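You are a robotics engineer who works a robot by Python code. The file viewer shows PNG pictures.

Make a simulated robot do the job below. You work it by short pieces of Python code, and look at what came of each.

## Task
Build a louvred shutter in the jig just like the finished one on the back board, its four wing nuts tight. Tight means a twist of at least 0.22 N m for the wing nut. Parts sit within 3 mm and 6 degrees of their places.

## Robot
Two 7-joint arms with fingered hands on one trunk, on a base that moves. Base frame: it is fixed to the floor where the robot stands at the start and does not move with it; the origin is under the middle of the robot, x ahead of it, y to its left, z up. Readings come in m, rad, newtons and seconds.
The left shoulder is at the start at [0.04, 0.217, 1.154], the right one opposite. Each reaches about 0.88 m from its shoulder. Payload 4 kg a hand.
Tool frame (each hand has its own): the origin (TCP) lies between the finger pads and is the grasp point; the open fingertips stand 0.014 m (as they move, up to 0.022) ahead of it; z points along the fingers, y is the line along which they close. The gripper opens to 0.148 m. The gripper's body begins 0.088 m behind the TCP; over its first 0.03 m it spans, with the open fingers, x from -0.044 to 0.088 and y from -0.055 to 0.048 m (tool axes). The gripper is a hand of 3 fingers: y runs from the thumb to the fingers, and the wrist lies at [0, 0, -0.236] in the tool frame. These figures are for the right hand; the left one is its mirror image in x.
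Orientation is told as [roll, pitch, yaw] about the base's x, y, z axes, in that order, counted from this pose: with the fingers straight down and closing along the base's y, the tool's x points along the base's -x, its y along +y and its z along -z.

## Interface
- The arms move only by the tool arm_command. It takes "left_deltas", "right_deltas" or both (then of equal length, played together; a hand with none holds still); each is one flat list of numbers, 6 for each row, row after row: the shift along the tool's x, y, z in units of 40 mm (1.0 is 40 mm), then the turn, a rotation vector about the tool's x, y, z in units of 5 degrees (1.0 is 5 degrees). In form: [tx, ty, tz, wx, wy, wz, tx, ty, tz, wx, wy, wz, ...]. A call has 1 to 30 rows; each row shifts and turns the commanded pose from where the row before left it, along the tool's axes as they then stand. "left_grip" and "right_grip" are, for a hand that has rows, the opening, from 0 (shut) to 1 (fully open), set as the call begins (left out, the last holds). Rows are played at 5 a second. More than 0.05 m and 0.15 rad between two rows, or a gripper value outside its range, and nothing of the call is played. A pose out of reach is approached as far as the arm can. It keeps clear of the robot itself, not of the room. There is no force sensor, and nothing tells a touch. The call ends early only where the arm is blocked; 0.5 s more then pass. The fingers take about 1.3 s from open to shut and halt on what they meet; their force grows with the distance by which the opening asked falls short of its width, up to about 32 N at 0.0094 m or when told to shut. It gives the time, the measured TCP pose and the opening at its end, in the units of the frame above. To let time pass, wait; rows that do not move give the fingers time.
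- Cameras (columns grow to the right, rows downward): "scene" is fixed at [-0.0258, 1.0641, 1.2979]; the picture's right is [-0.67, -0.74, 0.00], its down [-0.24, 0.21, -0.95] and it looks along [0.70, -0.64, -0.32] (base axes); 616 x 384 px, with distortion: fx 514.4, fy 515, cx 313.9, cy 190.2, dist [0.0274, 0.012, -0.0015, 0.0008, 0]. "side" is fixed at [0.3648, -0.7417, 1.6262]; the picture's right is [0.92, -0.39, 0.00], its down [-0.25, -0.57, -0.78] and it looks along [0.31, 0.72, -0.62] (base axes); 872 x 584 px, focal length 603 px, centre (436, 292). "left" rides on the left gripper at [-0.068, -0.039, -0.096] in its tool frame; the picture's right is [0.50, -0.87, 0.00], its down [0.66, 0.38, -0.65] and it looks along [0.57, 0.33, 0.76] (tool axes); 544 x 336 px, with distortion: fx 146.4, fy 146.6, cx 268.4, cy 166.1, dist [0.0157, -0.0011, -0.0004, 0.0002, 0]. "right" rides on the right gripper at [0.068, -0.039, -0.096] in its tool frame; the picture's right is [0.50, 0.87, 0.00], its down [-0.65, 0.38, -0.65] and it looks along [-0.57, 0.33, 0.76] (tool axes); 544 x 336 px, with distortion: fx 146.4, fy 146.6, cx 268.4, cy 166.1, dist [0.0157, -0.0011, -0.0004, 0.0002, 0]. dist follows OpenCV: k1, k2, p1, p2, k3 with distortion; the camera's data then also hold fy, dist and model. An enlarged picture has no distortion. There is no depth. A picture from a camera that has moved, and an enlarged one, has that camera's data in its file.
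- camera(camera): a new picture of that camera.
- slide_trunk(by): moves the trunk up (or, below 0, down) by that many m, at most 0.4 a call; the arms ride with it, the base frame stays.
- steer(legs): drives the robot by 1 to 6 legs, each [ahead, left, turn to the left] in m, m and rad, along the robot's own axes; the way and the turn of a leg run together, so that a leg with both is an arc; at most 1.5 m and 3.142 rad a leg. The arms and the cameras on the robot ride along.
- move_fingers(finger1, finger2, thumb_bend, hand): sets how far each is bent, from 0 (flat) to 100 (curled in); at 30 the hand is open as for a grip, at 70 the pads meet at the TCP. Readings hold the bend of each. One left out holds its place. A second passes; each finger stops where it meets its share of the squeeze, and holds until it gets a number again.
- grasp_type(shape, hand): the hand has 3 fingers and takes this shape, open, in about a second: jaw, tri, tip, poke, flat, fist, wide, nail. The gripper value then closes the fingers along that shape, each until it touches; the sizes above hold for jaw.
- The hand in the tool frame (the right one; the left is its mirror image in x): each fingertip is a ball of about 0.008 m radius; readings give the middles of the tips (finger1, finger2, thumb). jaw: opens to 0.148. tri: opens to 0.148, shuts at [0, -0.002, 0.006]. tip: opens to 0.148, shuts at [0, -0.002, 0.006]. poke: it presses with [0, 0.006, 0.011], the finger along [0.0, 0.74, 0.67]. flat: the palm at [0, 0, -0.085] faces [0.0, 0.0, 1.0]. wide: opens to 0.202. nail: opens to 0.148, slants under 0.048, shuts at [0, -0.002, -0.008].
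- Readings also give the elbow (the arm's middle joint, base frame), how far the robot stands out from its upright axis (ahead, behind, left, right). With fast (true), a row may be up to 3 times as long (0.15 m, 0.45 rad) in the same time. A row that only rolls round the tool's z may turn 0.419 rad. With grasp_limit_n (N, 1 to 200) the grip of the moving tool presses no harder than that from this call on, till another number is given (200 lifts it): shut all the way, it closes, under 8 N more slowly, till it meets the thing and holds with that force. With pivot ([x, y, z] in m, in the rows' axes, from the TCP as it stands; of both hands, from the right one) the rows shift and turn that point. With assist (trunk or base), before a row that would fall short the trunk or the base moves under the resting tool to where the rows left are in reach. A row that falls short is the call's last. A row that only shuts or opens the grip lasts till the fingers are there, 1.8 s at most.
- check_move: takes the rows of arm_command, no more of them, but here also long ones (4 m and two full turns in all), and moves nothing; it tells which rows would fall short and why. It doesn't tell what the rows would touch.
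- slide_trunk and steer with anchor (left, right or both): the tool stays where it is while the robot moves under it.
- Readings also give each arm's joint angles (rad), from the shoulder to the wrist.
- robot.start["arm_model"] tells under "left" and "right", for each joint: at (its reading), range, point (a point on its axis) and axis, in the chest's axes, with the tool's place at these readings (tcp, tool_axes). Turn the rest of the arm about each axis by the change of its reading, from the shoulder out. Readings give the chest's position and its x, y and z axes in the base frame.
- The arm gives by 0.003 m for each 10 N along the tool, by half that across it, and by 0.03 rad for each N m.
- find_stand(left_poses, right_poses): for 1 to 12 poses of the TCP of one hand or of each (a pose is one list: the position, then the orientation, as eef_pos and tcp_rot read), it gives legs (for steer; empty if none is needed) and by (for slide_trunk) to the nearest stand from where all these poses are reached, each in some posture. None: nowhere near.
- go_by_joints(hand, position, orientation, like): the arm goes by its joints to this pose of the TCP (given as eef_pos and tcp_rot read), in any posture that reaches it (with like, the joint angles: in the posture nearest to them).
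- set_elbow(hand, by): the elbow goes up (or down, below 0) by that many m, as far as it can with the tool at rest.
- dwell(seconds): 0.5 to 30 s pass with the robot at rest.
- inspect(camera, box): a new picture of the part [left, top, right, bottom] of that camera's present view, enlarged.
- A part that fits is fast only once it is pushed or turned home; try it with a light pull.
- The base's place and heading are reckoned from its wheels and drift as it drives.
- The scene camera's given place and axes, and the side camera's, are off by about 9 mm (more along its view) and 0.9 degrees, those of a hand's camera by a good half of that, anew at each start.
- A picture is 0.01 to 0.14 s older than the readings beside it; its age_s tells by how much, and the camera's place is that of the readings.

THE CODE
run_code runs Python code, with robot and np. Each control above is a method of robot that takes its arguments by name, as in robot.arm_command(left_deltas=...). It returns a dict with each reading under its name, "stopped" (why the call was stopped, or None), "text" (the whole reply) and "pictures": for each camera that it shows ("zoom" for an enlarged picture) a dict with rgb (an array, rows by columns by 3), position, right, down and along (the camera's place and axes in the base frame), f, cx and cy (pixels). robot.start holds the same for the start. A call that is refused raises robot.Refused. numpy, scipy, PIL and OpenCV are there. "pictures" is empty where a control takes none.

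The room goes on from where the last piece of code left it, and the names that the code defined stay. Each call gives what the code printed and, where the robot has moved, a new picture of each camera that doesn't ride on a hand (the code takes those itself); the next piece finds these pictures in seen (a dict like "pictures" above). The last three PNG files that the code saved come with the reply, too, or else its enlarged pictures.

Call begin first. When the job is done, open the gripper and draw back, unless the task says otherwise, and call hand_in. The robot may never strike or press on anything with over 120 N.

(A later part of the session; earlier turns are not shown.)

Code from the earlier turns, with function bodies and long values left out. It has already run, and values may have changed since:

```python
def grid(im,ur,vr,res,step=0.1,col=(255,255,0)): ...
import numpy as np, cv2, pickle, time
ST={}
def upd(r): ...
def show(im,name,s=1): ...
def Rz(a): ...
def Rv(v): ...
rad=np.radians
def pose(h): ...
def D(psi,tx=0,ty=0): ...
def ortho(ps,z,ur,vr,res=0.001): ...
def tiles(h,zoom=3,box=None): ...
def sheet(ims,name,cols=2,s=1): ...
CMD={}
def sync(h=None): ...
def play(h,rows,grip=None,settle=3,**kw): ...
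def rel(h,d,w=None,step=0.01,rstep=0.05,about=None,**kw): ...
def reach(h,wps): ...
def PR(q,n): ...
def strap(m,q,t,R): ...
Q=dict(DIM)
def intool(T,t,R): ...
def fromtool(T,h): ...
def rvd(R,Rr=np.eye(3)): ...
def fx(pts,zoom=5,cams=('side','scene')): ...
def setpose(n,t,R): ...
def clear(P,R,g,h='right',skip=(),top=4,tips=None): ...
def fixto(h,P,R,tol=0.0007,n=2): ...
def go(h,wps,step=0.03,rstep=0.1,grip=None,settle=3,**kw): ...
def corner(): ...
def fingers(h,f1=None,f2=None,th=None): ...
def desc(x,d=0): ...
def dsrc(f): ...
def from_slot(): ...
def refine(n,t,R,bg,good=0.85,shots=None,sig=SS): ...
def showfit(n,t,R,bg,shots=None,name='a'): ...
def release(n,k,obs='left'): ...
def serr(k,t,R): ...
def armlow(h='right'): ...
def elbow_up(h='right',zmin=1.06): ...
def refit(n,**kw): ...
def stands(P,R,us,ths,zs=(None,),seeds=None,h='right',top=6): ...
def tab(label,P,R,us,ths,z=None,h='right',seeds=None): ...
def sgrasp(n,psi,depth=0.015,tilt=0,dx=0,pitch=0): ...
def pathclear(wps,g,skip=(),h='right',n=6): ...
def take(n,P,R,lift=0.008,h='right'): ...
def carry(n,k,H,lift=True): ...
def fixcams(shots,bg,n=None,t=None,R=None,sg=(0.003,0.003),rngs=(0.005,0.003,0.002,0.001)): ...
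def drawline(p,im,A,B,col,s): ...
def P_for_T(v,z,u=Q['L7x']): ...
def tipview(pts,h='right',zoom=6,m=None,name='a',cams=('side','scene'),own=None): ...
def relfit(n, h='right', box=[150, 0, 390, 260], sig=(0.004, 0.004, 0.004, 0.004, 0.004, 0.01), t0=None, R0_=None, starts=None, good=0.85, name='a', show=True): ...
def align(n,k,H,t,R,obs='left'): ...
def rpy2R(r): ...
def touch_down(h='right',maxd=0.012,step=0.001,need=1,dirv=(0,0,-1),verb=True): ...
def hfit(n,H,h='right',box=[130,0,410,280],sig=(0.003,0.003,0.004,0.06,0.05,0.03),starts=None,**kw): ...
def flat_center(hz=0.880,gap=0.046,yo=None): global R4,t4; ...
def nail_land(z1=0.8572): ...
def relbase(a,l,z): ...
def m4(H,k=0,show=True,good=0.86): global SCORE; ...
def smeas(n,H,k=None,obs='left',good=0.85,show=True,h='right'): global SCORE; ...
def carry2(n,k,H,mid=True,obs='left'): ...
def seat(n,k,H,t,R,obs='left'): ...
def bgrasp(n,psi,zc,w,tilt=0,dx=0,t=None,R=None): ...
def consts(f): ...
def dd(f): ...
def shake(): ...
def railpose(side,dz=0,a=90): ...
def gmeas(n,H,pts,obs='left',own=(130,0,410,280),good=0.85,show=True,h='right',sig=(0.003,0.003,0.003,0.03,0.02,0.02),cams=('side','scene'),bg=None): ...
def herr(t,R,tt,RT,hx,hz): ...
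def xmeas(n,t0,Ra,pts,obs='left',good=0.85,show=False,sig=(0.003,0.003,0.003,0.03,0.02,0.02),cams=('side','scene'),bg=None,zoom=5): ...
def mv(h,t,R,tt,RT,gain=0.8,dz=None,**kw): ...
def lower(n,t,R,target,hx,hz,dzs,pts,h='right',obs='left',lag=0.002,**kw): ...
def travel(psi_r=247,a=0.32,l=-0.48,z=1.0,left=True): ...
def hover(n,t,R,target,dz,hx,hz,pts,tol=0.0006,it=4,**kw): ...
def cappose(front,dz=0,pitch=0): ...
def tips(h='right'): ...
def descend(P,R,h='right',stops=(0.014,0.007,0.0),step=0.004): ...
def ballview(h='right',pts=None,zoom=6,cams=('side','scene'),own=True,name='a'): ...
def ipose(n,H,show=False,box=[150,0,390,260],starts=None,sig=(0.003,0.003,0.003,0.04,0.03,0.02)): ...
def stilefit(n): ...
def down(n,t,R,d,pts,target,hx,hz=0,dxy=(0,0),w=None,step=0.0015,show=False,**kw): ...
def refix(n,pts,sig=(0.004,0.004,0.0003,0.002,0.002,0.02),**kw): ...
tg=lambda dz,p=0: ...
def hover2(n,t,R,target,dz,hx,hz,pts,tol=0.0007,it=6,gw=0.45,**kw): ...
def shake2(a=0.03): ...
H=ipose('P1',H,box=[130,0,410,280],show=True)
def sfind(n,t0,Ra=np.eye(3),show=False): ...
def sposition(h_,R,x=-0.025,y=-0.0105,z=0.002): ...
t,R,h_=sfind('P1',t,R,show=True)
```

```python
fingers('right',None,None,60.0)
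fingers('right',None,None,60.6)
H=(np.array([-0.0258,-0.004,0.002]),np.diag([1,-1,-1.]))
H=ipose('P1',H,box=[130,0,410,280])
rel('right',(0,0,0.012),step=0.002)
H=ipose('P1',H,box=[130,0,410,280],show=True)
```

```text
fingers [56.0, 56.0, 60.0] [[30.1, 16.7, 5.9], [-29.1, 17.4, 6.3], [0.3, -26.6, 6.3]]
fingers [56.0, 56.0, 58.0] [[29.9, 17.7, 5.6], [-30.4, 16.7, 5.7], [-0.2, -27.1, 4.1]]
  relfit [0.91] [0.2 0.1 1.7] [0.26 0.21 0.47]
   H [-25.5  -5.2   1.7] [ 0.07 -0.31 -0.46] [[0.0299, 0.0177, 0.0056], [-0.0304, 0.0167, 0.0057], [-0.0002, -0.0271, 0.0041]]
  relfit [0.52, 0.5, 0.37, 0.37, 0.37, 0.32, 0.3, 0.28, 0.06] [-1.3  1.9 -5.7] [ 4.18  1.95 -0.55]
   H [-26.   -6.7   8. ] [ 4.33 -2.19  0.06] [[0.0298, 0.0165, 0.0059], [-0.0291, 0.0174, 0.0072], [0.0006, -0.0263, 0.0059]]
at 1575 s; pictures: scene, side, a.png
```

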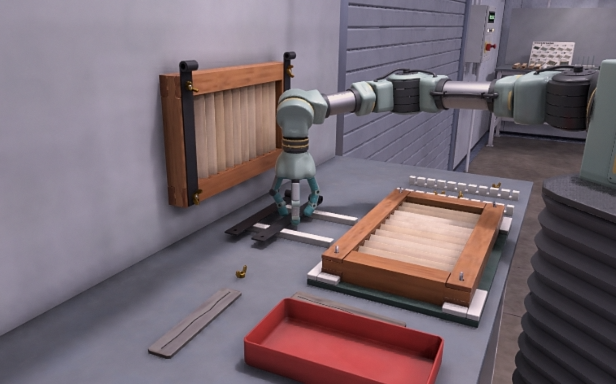

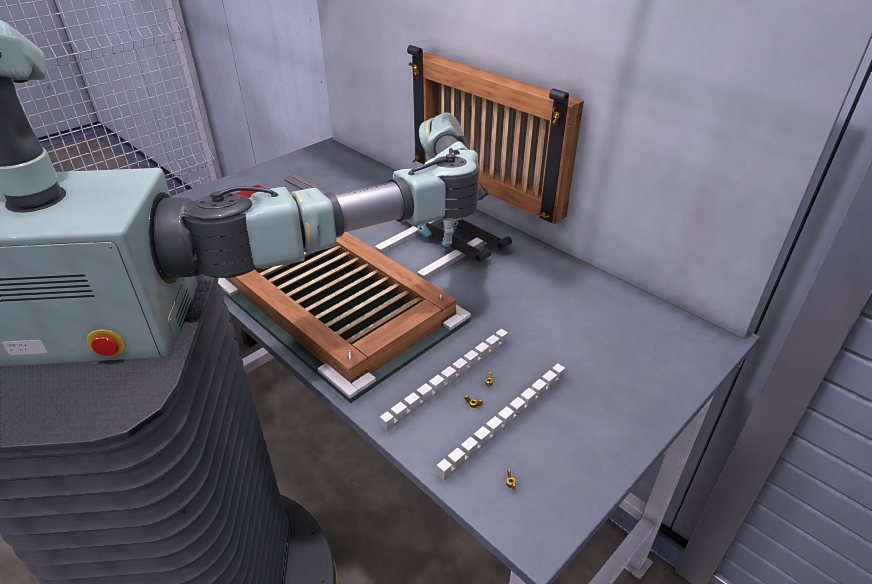

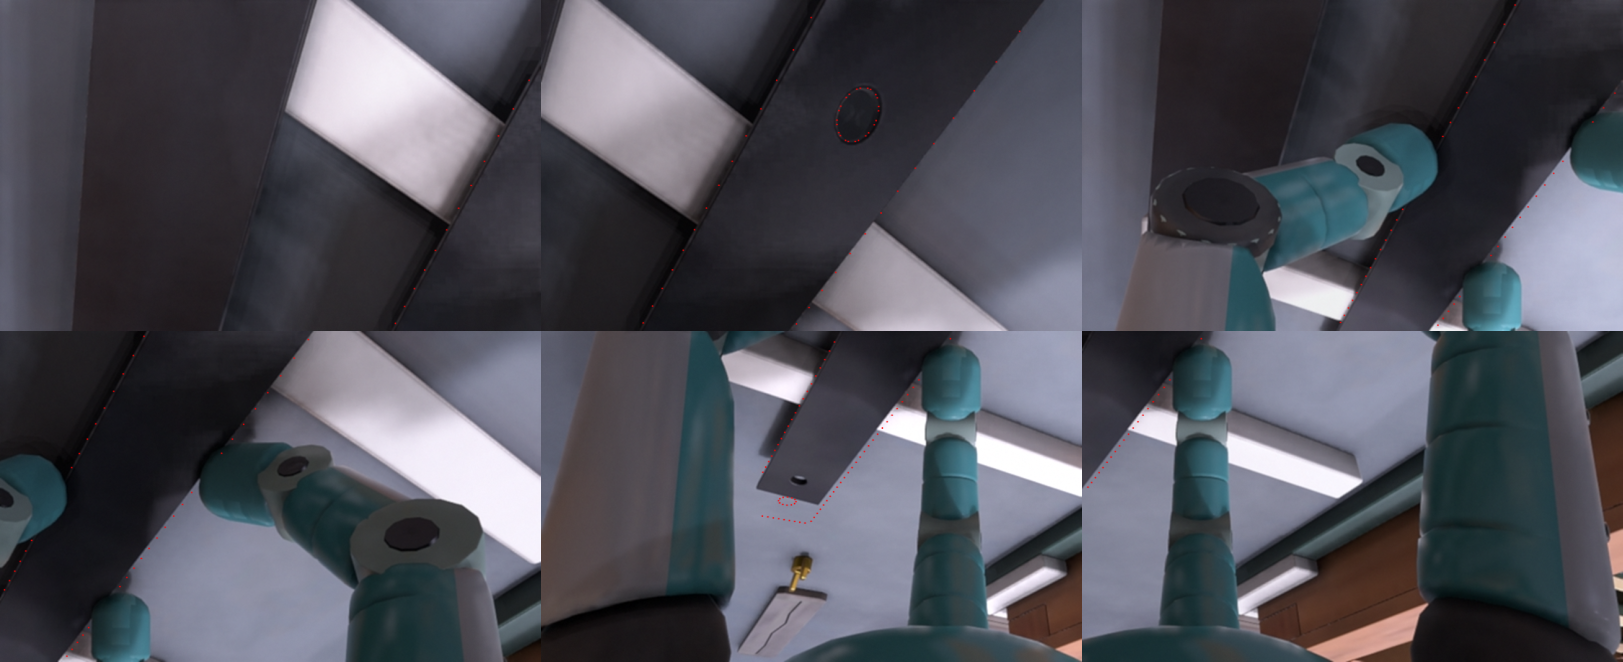

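```python
play('right',[[0]*6],grasp_limit_n=200,settle=0)
rel('right',(0,0,0.006))
fingers('right',54,54,52.5)
t,R,h_=sfind('P1',np.array([-0.0192,0.9099,0.8653]))
sposition(h_,R,z=0.0015)
t,R,h_=sfind('P1',t,R)
fingers('right',57,57,55.5)
for b in (57.5,58.6,59.4,60.0):
    fingers('right',None,None,b)
H=(np.array([-0.0258,-0.0045,0.002]),np.diag([1,-1,-1.]))
H=ipose('P1',H,box=[130,0,410,280])
rel('right',(0,0,0.005),step=0.0015)
H=ipose('P1',H,box=[130,0,410,280],show=True)
```

```text
fingers [54.0, 54.0, 52.0] [[32.4, 18.8, 6.0], [-32.0, 19.3, 6.3], [0.4, -41.4, 5.5]]
  relfit [0.9] [0.6 1.5 1.1] [ 0.01 -0.06 -0.71]
  strap [-0.0186  0.9114  0.8664] [ 0.01 -0.06 -0.71] in tool [-25.2  -5.7  19.6]
  relfit [0.9] [ 0.1 -0.  -0.4] [0.1  0.14 0.  ]
  strap [-0.0185  0.9114  0.8659] [ 0.11  0.08 -0.7 ] in tool [-25.4 -10.7   2.1]
fingers [56.0, 56.0, 55.0] [[30.2, 17.4, 5.0], [-30.0, 17.1, 5.7], [-0.6, -36.4, 5.6]]
fingers [56.0, 56.0, 57.0] [[30.2, 17.4, 5.0], [-29.6, 16.3, 6.4], [0.3, -32.1, 6.0]]
fingers [56.0, 56.0, 57.0] [[30.2, 17.4, 5.0], [-30.0, 17.0, 5.7], [0.3, -31.0, 6.6]]
fingers [56.0, 56.0, 59.0] [[30.2, 17.4, 5.0], [-30.0, 17.0, 5.7], [0.8, -28.1, 6.4]]
fingers [56.0, 56.0, 61.0] [[30.2, 17.4, 5.0], [-30.0, 17.0, 5.7], [0.2, -27.2, 6.7]]
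  relfit [0.89] [1.  1.5 0.3] [-0.6   0.64  0.39]
   H [-25.4  -5.4   2.6] [-0.66 -0.66 -0.33] [[0.0302, 0.0174, 0.005], [-0.03, 0.017, 0.0057], [0.0002, -0.0272, 0.0067]]
  relfit [0.91] [-0.5 -0.7 -0.5] [-1.14 -0.32 -0.84]
   H [-25.7  -5.9   3.7] [-1.9  -0.31  0.53] [[0.0292, 0.0166, 0.0062], [-0.0287, 0.0159, 0.0063], [0.0002, -0.0272, 0.0067]]
at 1588 s; pictures: scene, side, a.png
```

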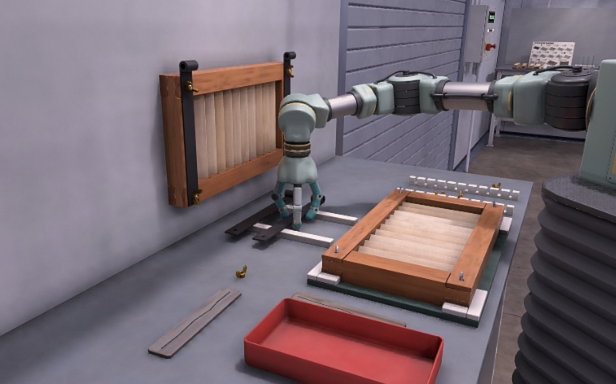

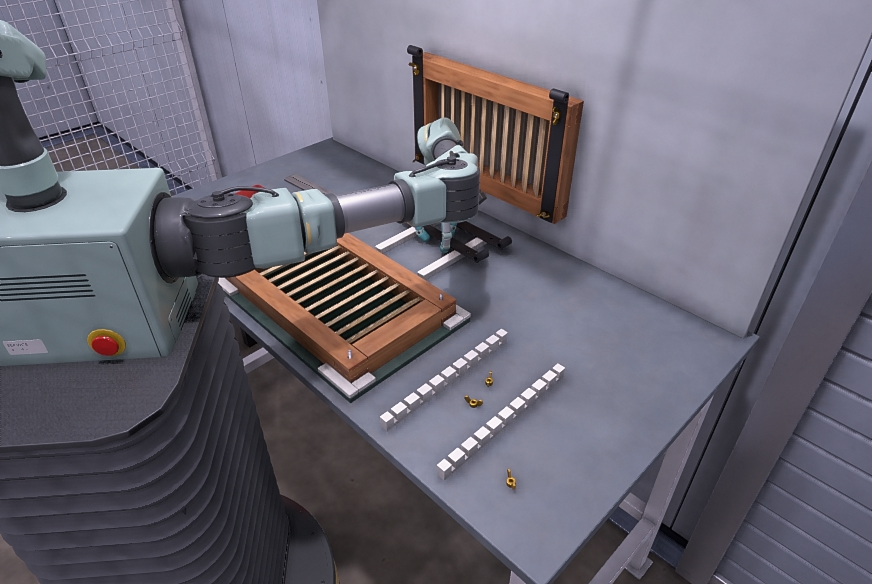

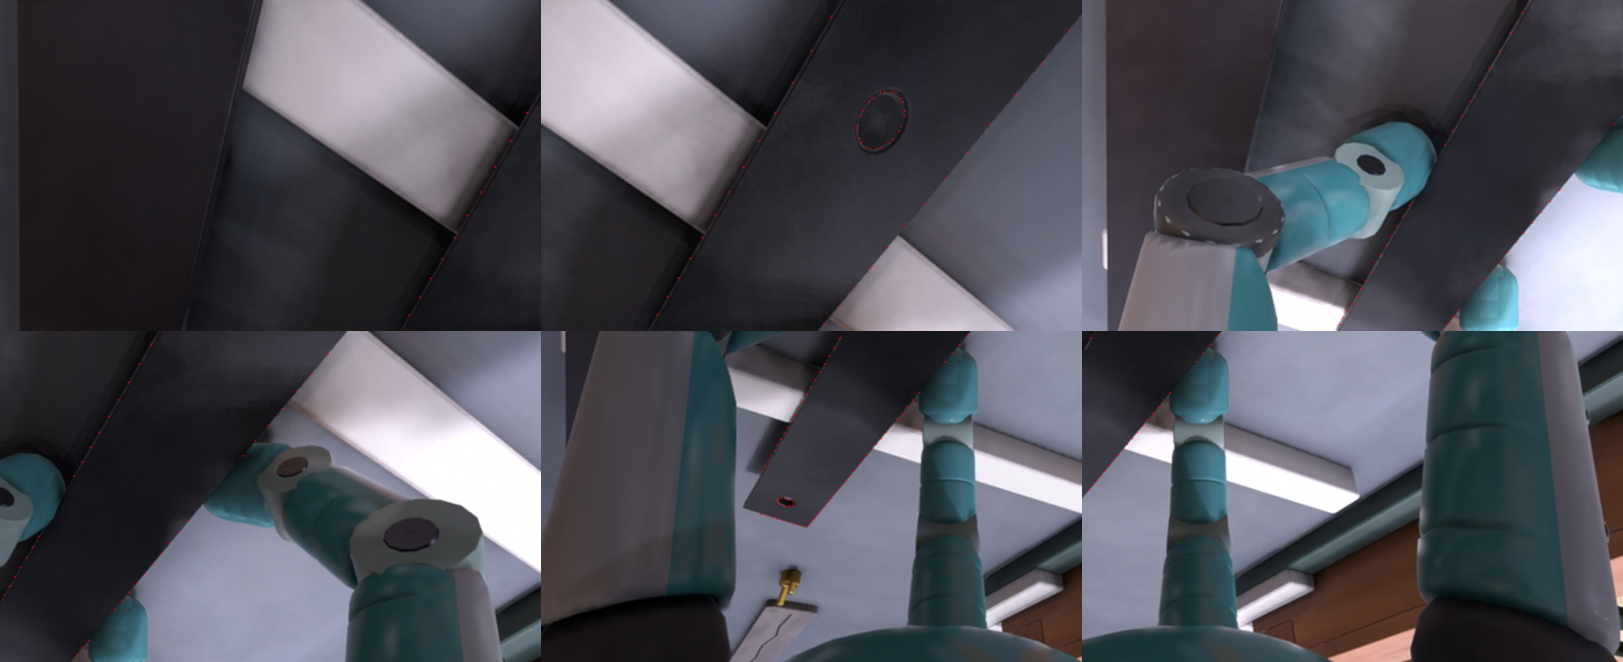

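```python
rel('right',(0,0,0.009),step=0.002)
H=ipose('P1',H,box=[130,0,410,280])
if H[0][2]<0.0075:
    shake2(0.02)
    H=ipose('P1',H,box=[130,0,410,280])
    shake2(0.02); upd(robot.dwell(seconds=2))
    H=ipose('P1',H,box=[130,0,410,280],show=True)
```

```text
relfit [0.86] [-1.1 -0.2 -0.7] [-0.3   0.25  0.3 ]
   H [-25.6  -4.9   5.4] [-2.29 -0.65  0.22] [[0.0292, 0.0166, 0.0062], [-0.0287, 0.0159, 0.0063], [0.0002, -0.0272, 0.0067]]
  relfit [0.87] [-1.7  0.2  2.3] [0.68 0.15 0.13]
   H [-25.8  -5.    5. ] [-1.6  -0.75  0.09] [[0.0292, 0.0166, 0.0062], [-0.0287, 0.0159, 0.0063], [0.0002, -0.0272, 0.0067]]
  relfit [0.86] [ 0.3  0.2 -0.2] [-0.54  0.48  0.16]
   H [-25.8  -5.    5. ] [-2.12 -1.23  0.05] [[0.0292, 0.0166, 0.0062], [-0.0287, 0.0159, 0.0063], [0.0002, -0.0272, 0.0067]]
at 1598 s; pictures: scene, side, a.png
```

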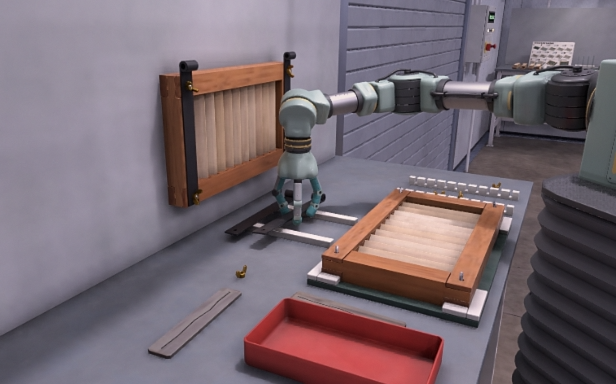

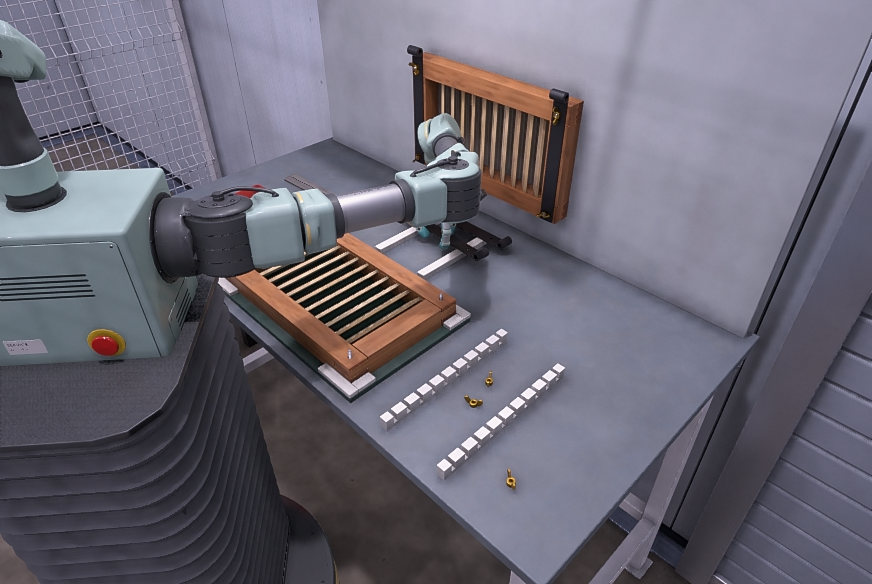

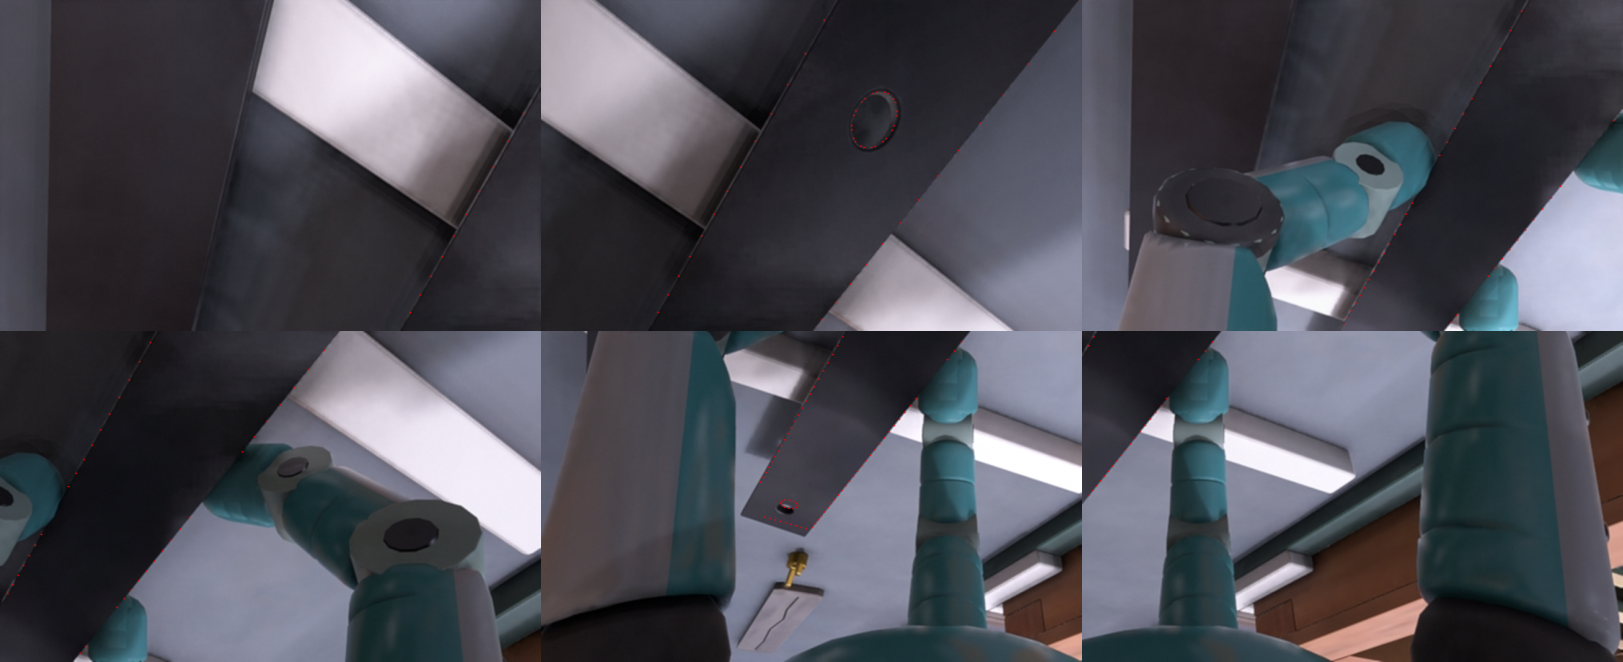

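```python
KS=dict(obs=None,zoom=6,sig=(0.003,0.003,0.003,0.03,0.03,0.02))
SP=[(-0.11,0,-0.005),(0.12,0,-0.005),(0,0,0)]
t,R=xmeas('P1',*fromtool(pose('right'),H),SP,show=False,**KS)
H=intool(pose('right'),t,R); print(np.round(H[0]*1000,1),rvd(H[1]@np.diag([1,-1,-1.])))
P,R_=CMD['right']
go('right',[(P+np.array([0,-0.02,0.075]),R_)],step=0.006,settle=0)
go('right',[(np.array([-0.1,0.80,0.96]),D(310)),(relbase(0.47,-0.22,0.96),D(5))],step=0.012,rstep=0.05)
print(tips(),pose('right')[0],ST['right_joint angles'])
H2=ipose('P1',H,box=[130,0,410,280],show=True)
```

```text
score [np.float64(0.62)]
  refined 0.651
  refined 0.682
[-23.7  -6.2   4.9] [-0.03 -2.59 -0.28]
[[ 0.0294  0.0162  0.0063]
 [-0.0285  0.0172  0.0055]
 [-0.0006 -0.0258  0.007 ]] [-0.215   0.6444  0.9606] [1.644, 0.789, -1.588, 1.895, -2.143, 1.937, -0.314]
  relfit [0.23, 0.22, 0.22, 0.21, 0.21, 0.2, 0.18, 0.17, 0.15] [-0.2 -0.8 -2.2] [ 0.05  0.67 -0.71]
   H [-25.8  -5.9   7. ] [ 0.67 -2.52  0.44] [[0.0294, 0.0162, 0.0063], [-0.0285, 0.0172, 0.0055], [-0.0006, -0.0258, 0.007]]
at 1610 s; pictures: scene, side, a.png
```

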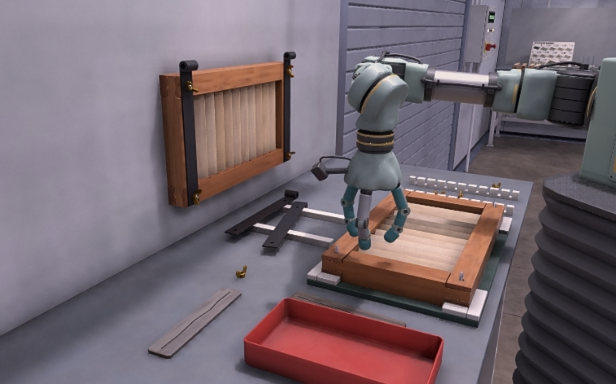

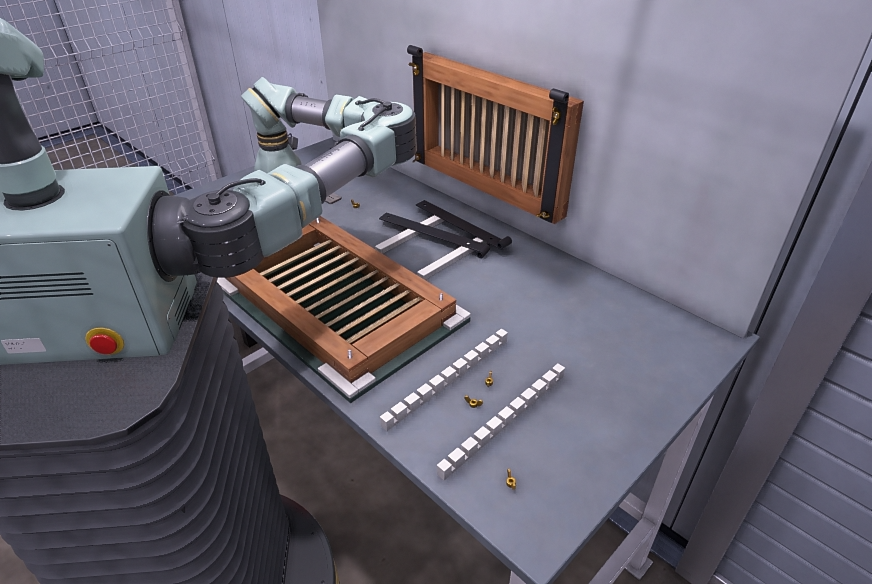

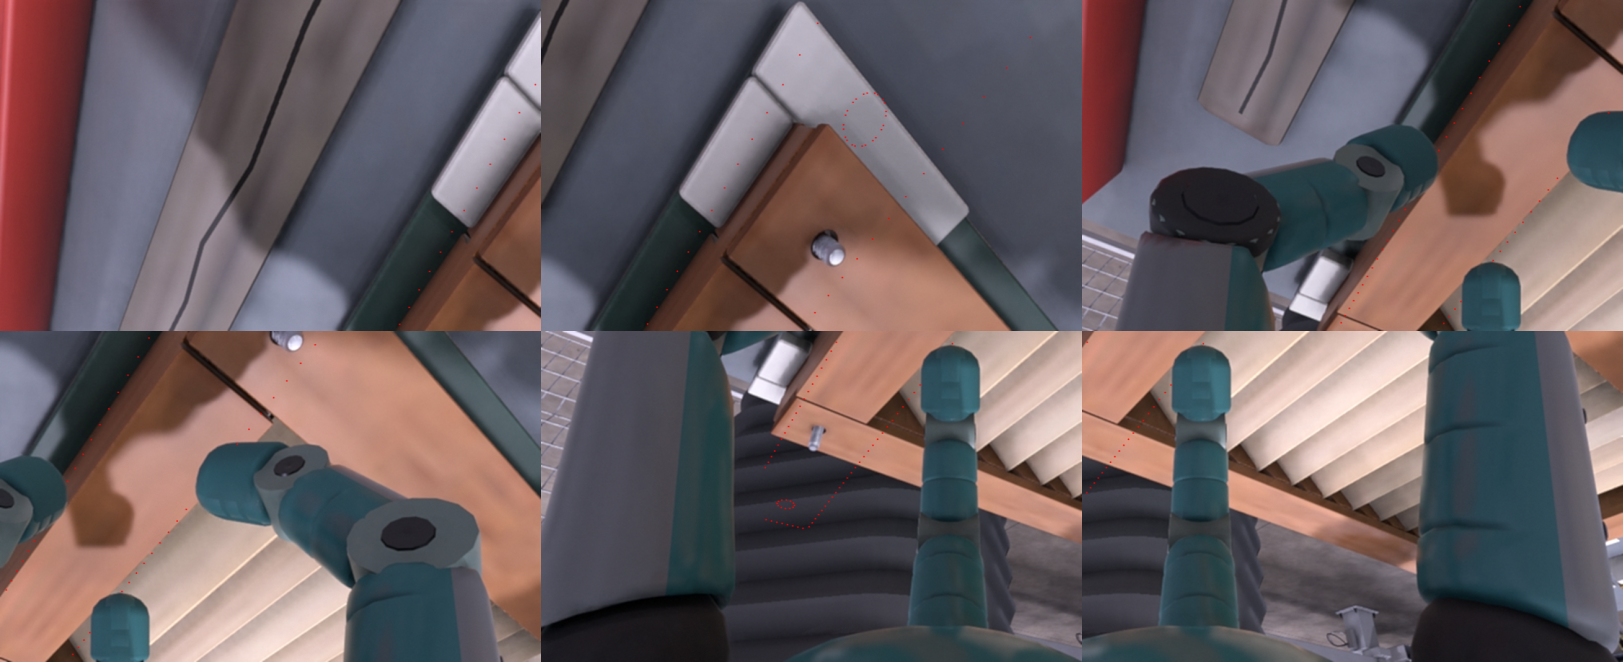

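```python
ps=tiles('side',zoom=4,box=[360,180,530,290])
ur=(-0.2,0.2);vr=(0.78,1.03)
im=ortho(ps,0.8684,ur,vr,0.0003)
show(grid(im,ur,vr,0.0003,step=0.05),'b')
ims=[p['rgb'] for s in fx([np.array([-0.08,0.9,0.87]),np.array([0.1,0.94,0.87])],zoom=5,cams=('scene',)) for p in s]
sheet(ims,'a',cols=2)
```

```text
at 1610 s; pictures: b.png, a.png
```

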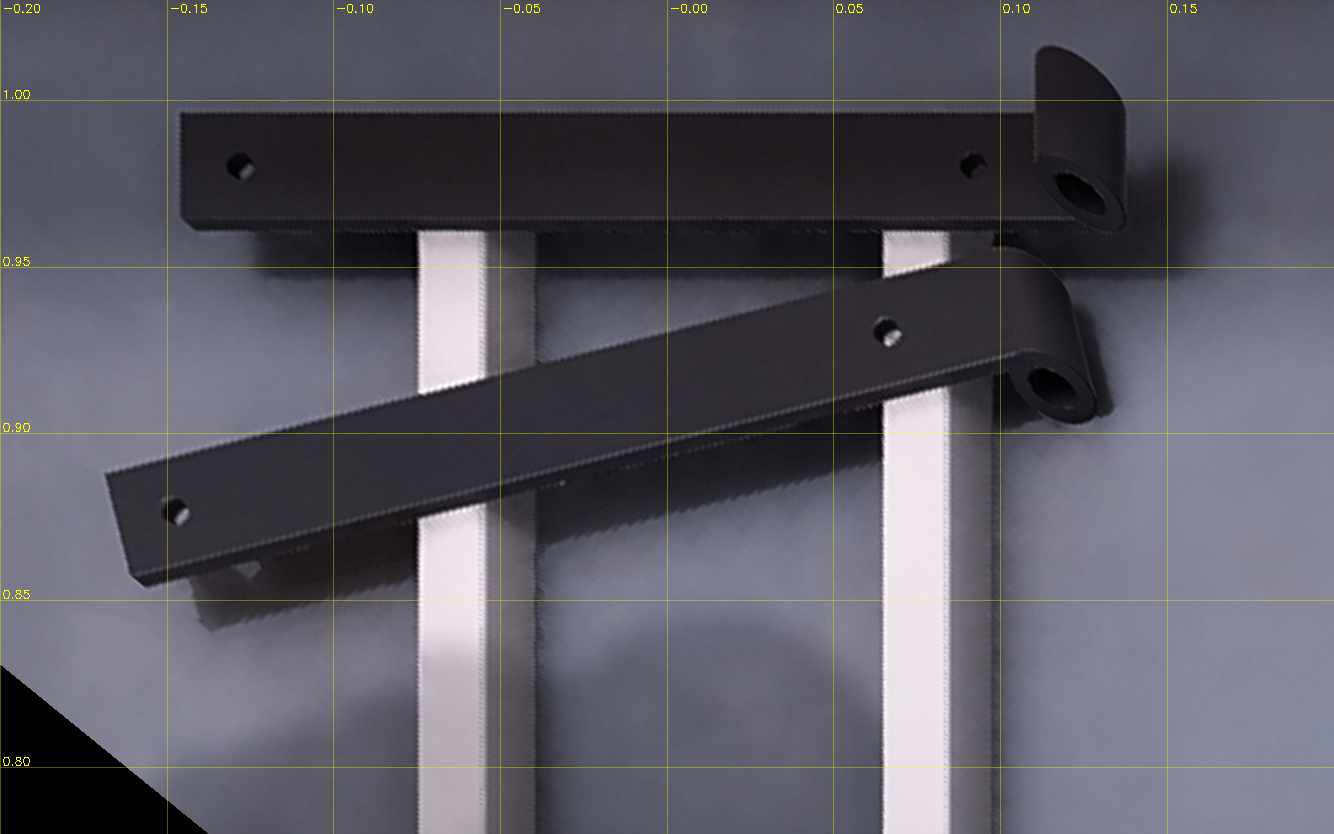

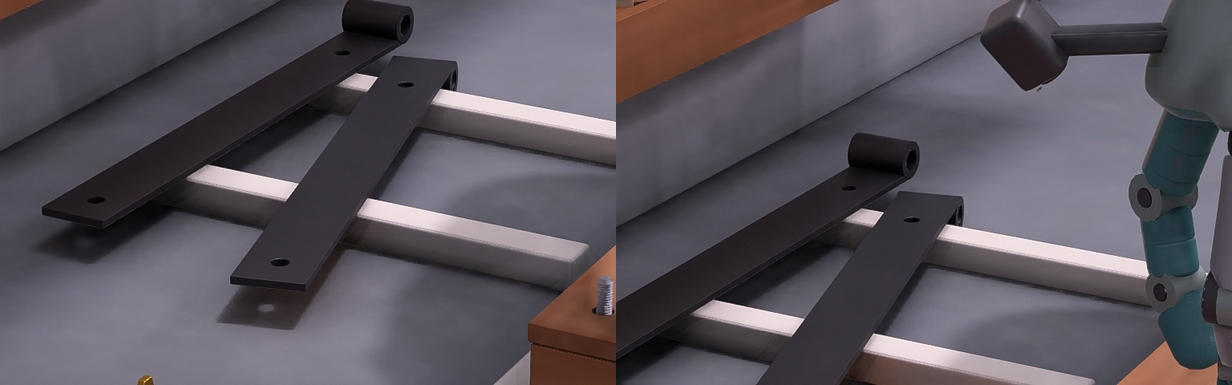

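```python
dd(strap)
FL=Rv(np.array([np.pi,0,0]))
t0=np.array([-0.0395,0.9015,0.869]); Ra=Rz(rad(13.5))@Rv(np.array([0,rad(-1.2),0]))@FL
t,R=xmeas('P1',t0,Ra,[(-0.11,0,0),(0.12,0,0),(0,0,0)],obs=None,zoom=6,sig=(0.004,0.004,0.003,0.02,0.03,0.03),show=True,good=0.8)
print(t,np.round(R,4),[np.round(t+R@np.array([x,0,0]),4) for x in (-0.11,0.025,0.11,0.15)])
```

```text
strap m at|self t, R () m box|self q 'pL0' q 'pW' 0 q 'pL1' 0.015 - q 'pW' q 'pH' 't' ('x+',) ('skip',) () m box|self q 'pL1' 0.012 - q 'pW' 0 q 'pL1' 0.012 + q 'pW' 0.024 '' () (-1, 1) =>s, m; circ|self s, q 'ph' * 0 q 'pH' q 'phr' 2 ('w',) () m
  score [np.float64(0.9)]
  refined 0.897
[-0.0411  0.9039  0.868 ] [[ 0.9692  0.2463 -0.0023]
 [ 0.2462 -0.9692 -0.0081]
 [-0.0042  0.0073 -1.    ]] [array([-0.1477,  0.8768,  0.8685]), array([-0.0168,  0.9101,  0.8679]), array([0.0656, 0.931 , 0.8676]), array([0.1043, 0.9408, 0.8674])]
at 1610 s; pictures: a.png
```

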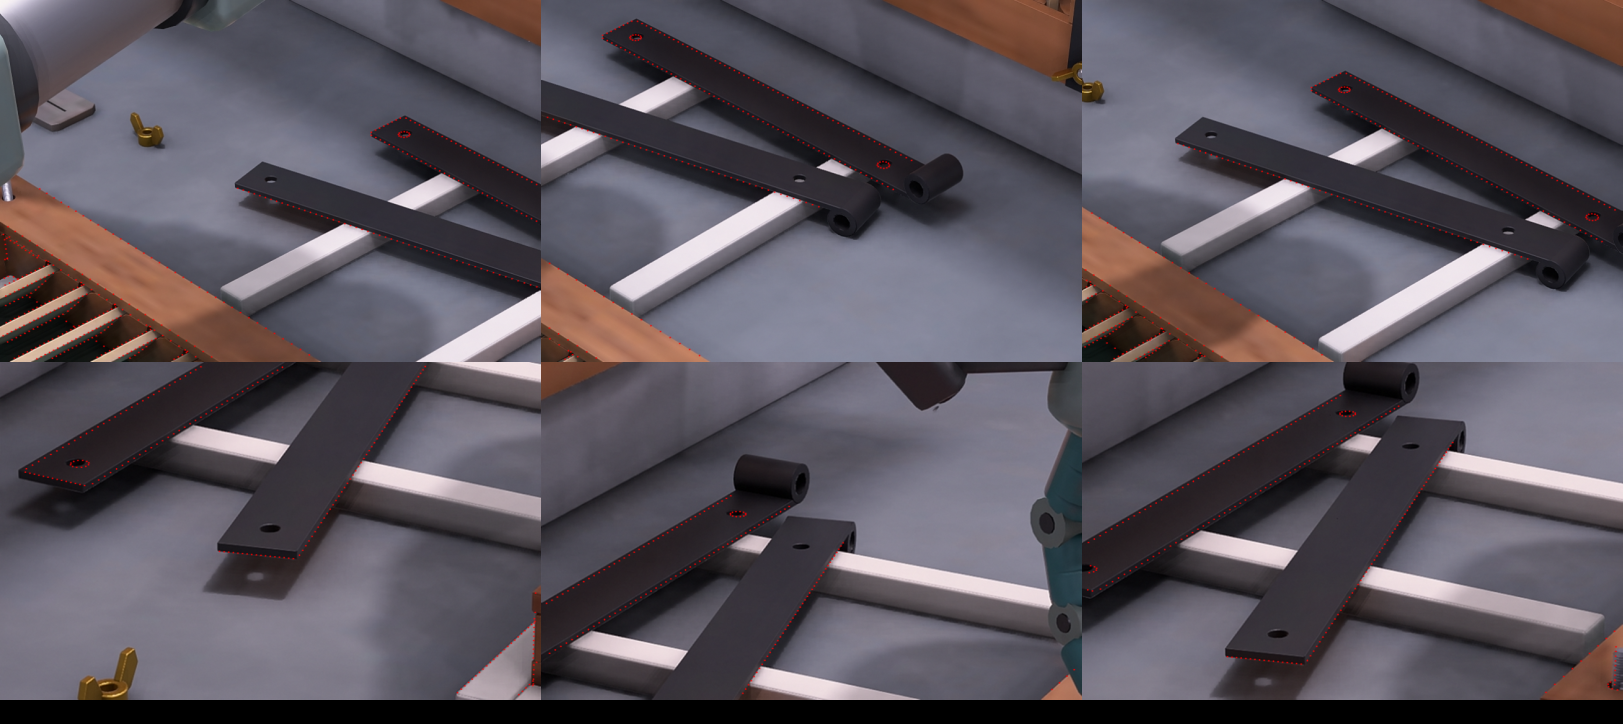

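```python
setpose('P1',np.array([-0.0411,0.9039,0.8653]),Rz(rad(14.3)))
sync()
go('right',[(np.array([-0.12,0.76,0.99]),D(60)),(np.array([-0.01,0.88,0.96]),D(104.3))],rstep=0.12)
fingers('right',56,56,53)
Pg,Rg=bgrasp('P1',104,0.0016,0.032,0,dx=0.04)
Pa=Pg+Rg[:,1]*0.0015
print(reach('right',[(Pa,Rg)]),clear(Pa,Rg,0.3,tips=tips()))
go('right',[(Pa+np.array([0,0,0.028]),Rg)],step=0.012)
fixto('right',Pa+np.array([0,0,0.028]),Rg,n=1)
print(ST['right_joint angles'])
t,R,h_=sfind('P1',*PR(Q,'P1'),show=True)
```

```text
fingers [56.0, 56.0, 54.0] [[29.4, 16.2, 6.3], [-28.5, 17.2, 5.5], [0.2, -39.5, 5.7]]
(True, 'every row is in reach') [('P1', 1.8), ('P2', 5.1), ('bench', 8.8), ('model', 43.0)]
fixto [1.9 0.5 0.5] [ 0.7  1.2 -0.7]
[1.782, 1.129, -2.058, 1.166, -1.84, 1.592, -3.009]
  relfit [0.78, 0.78, 0.78, 0.77, 0.75, 0.25, 0.07, 0.07, 0.05] [ 1.1  1.1 -2. ] [-0.04  0.09 -0.15]
  strap [-0.04    0.905   0.8633] [-0.03  0.09 14.15] in tool [ 38.4 -11.2  37.2]
at 1619 s; pictures: scene, side, a.png
```

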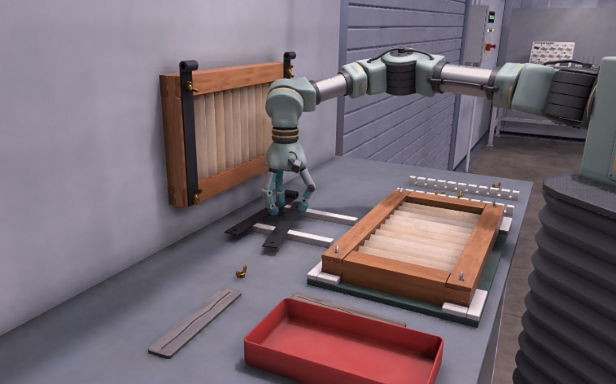

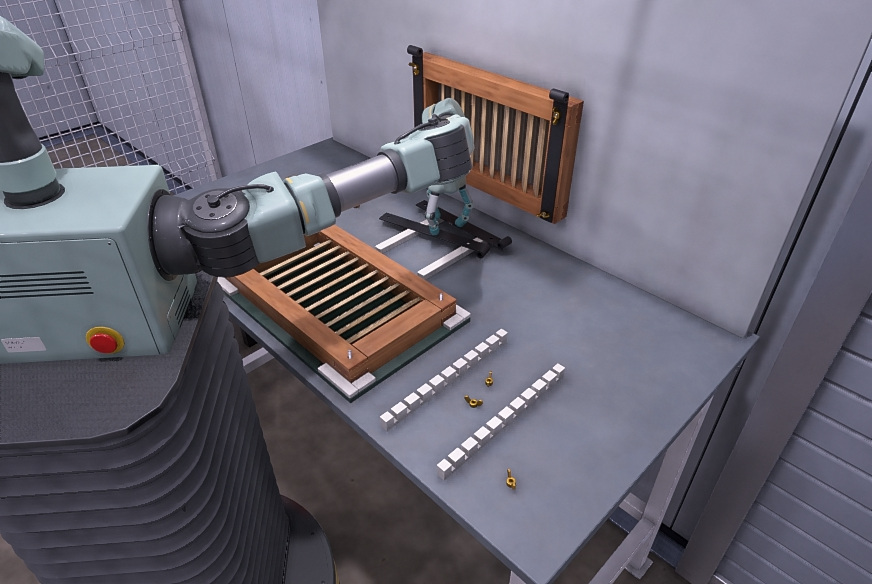

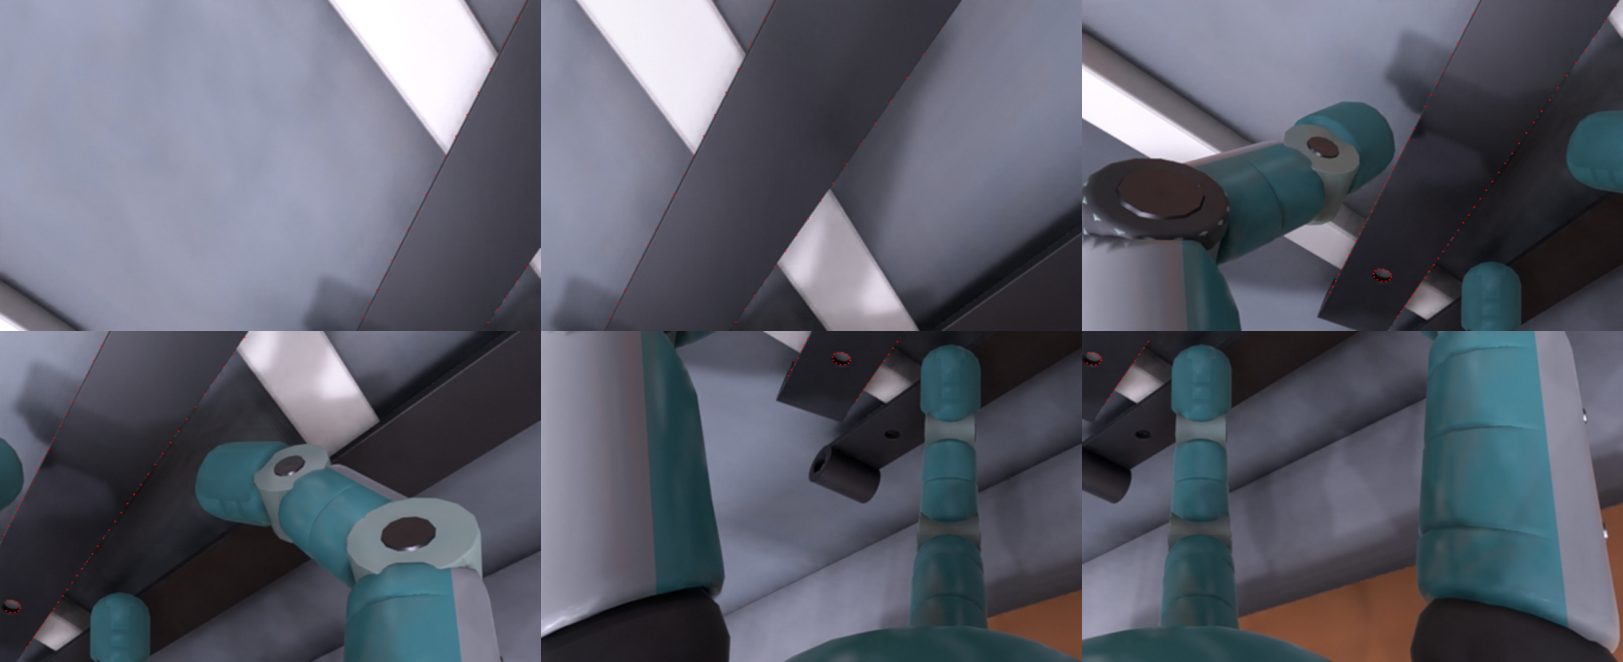

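```python
Rt=pose('right')[1]
d=Rt@(h_-np.array([0.04,-0.0105,0.0065]))
rel('right',(d[0],d[1],-0.018),step=0.005)
rel('right',(0,0,d[2]+0.018),step=0.003)
print(tips())
t,R,h_=sfind('P1',t,R)
fingers('right',57,57,55.5)
for b in (57.2,58.0,58.6,59.1,59.6,60.0,60.4,60.8,61.2,61.6):
    fingers('right',None,None,b)
    if ST['right_bend'][2]<b-2.6: print('trigger'); break
```

```text
[[ 0.0294  0.0162  0.0063]
 [-0.0285  0.0172  0.0055]
 [ 0.0002 -0.0395  0.0057]]
  relfit [0.79, 0.79, 0.79, 0.79, 0.79, 0.13, 0.06, 0.05, 0.02] [-1.3 -0.7  1.4] [-0.04  0.19  0.13]
  strap [-0.0412  0.9043  0.8647] [-0.05  0.29 14.28] in tool [ 38.7 -10.7   5.9]
fingers [56.0, 56.0, 55.0] [[29.4, 16.2, 6.3], [-28.5, 17.2, 5.5], [-0.4, -36.2, 5.2]]
fingers [56.0, 56.0, 56.0] [[29.4, 16.2, 6.3], [-28.5, 17.2, 5.5], [0.3, -33.3, 5.3]]
fingers [56.0, 56.0, 56.0] [[29.4, 16.2, 6.3], [-28.5, 17.2, 5.5], [0.4, -32.9, 6.1]]
fingers [56.0, 56.0, 58.0] [[29.4, 16.2, 6.3], [-28.5, 17.2, 5.5], [0.5, -30.5, 6.4]]
fingers [56.0, 56.0, 57.0] [[30.2, 16.6, 5.1], [-30.5, 13.8, 5.3], [0.7, -30.1, 4.8]]
fingers [55.0, 56.0, 57.0] [[33.1, 14.4, 4.3], [-30.0, 15.4, 5.2], [-0.2, -31.6, 5.0]]
fingers [56.0, 56.0, 55.0] [[27.4, 19.8, 6.8], [-27.8, 18.6, 6.2], [0.1, -31.4, 2.7]]
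trigger
at 1632 s; pictures: scene, side, 4290_zoom.png, 4291_zoom.png, 4292_zoom.png
```

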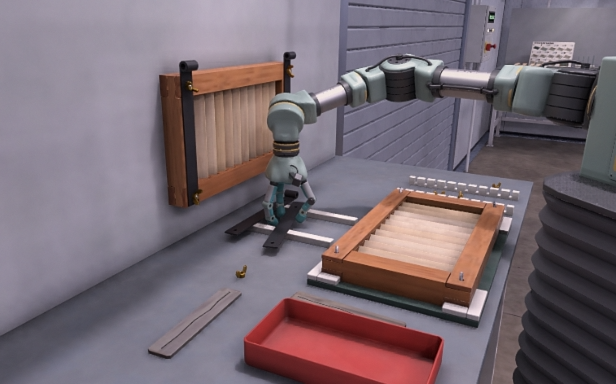

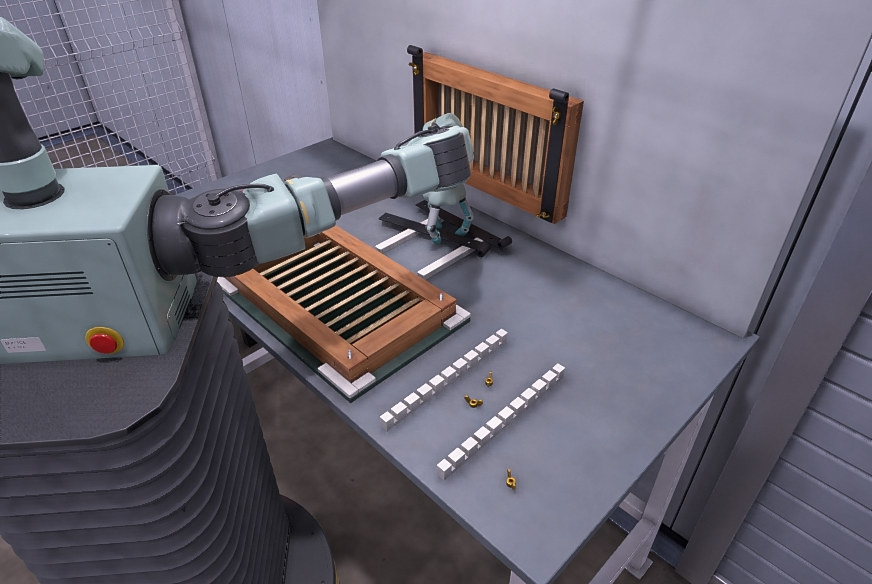

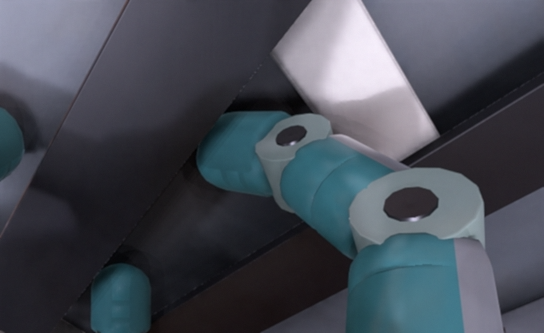

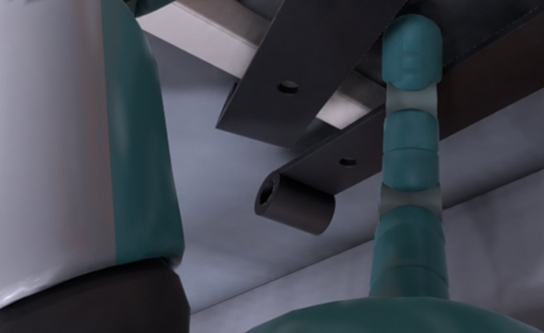

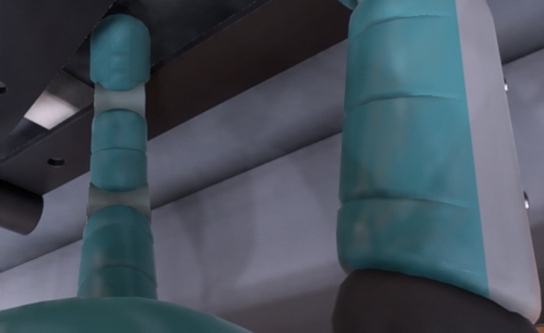

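```python
def watch(k=3,s=0.5):
    for i in range(k):
        upd(robot.dwell(seconds=s)); print('   ',ST['right_bend'],np.round(tips()*1000,1).tolist())
watch()
fingers('right',57,57,59.6); watch()
fingers('right',56.8,56.8,59.3); watch()
t,R,h_=sfind('P1',t,R,show=False)
```

```text
[56.0, 56.0, 58.0] [[29.1, 17.4, 5.8], [-28.8, 18.5, 6.1], [0.1, -27.2, 5.0]]
    [56.0, 56.0, 58.0] [[29.7, 17.2, 6.4], [-28.8, 18.5, 6.1], [0.1, -27.2, 5.0]]
    [56.0, 56.0, 58.0] [[29.3, 16.8, 4.4], [-30.3, 17.7, 6.3], [0.1, -27.2, 5.0]]
fingers [56.0, 55.0, 56.0] [[29.3, 17.9, 6.2], [-31.7, 15.5, 6.4], [0.2, -28.9, 4.3]]
    [56.0, 55.0, 60.0] [[28.9, 18.2, 6.1], [-31.3, 17.1, 6.9], [-0.3, -27.7, 7.5]]
    [56.0, 55.0, 60.0] [[28.9, 18.2, 6.1], [-31.3, 17.1, 6.9], [-0.3, -27.7, 7.5]]
    [56.0, 55.0, 60.0] [[28.9, 18.2, 6.1], [-31.3, 17.1, 6.9], [-0.3, -27.7, 7.5]]
fingers [56.0, 56.0, 59.0] [[29.9, 16.9, 5.7], [-28.7, 17.1, 5.9], [0.1, -29.6, 7.3]]
    [56.0, 56.0, 59.0] [[29.9, 16.9, 5.7], [-30.4, 17.4, 6.1], [0.1, -29.6, 7.3]]
    [56.0, 56.0, 60.0] [[29.9, 16.9, 5.7], [-30.4, 17.4, 6.1], [-0.4, -29.1, 7.2]]
    [56.0, 56.0, 59.0] [[29.9, 16.9, 5.7], [-30.4, 17.4, 6.1], [0.0, -29.3, 5.6]]
  relfit [0.76, 0.76, 0.5, 0.42, 0.42, 0.11, 0.05, 0.04, 0.04] [-2.   2.1  0.7] [-0.01  0.06  0.74]
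  strap [-0.0432  0.9064  0.8654] [-0.05  0.34 15.02] in tool [40.3 -6.9  5.9]
at 1639 s; pictures: scene, side, 4315_zoom.png, 4316_zoom.png, 4317_zoom.png
```

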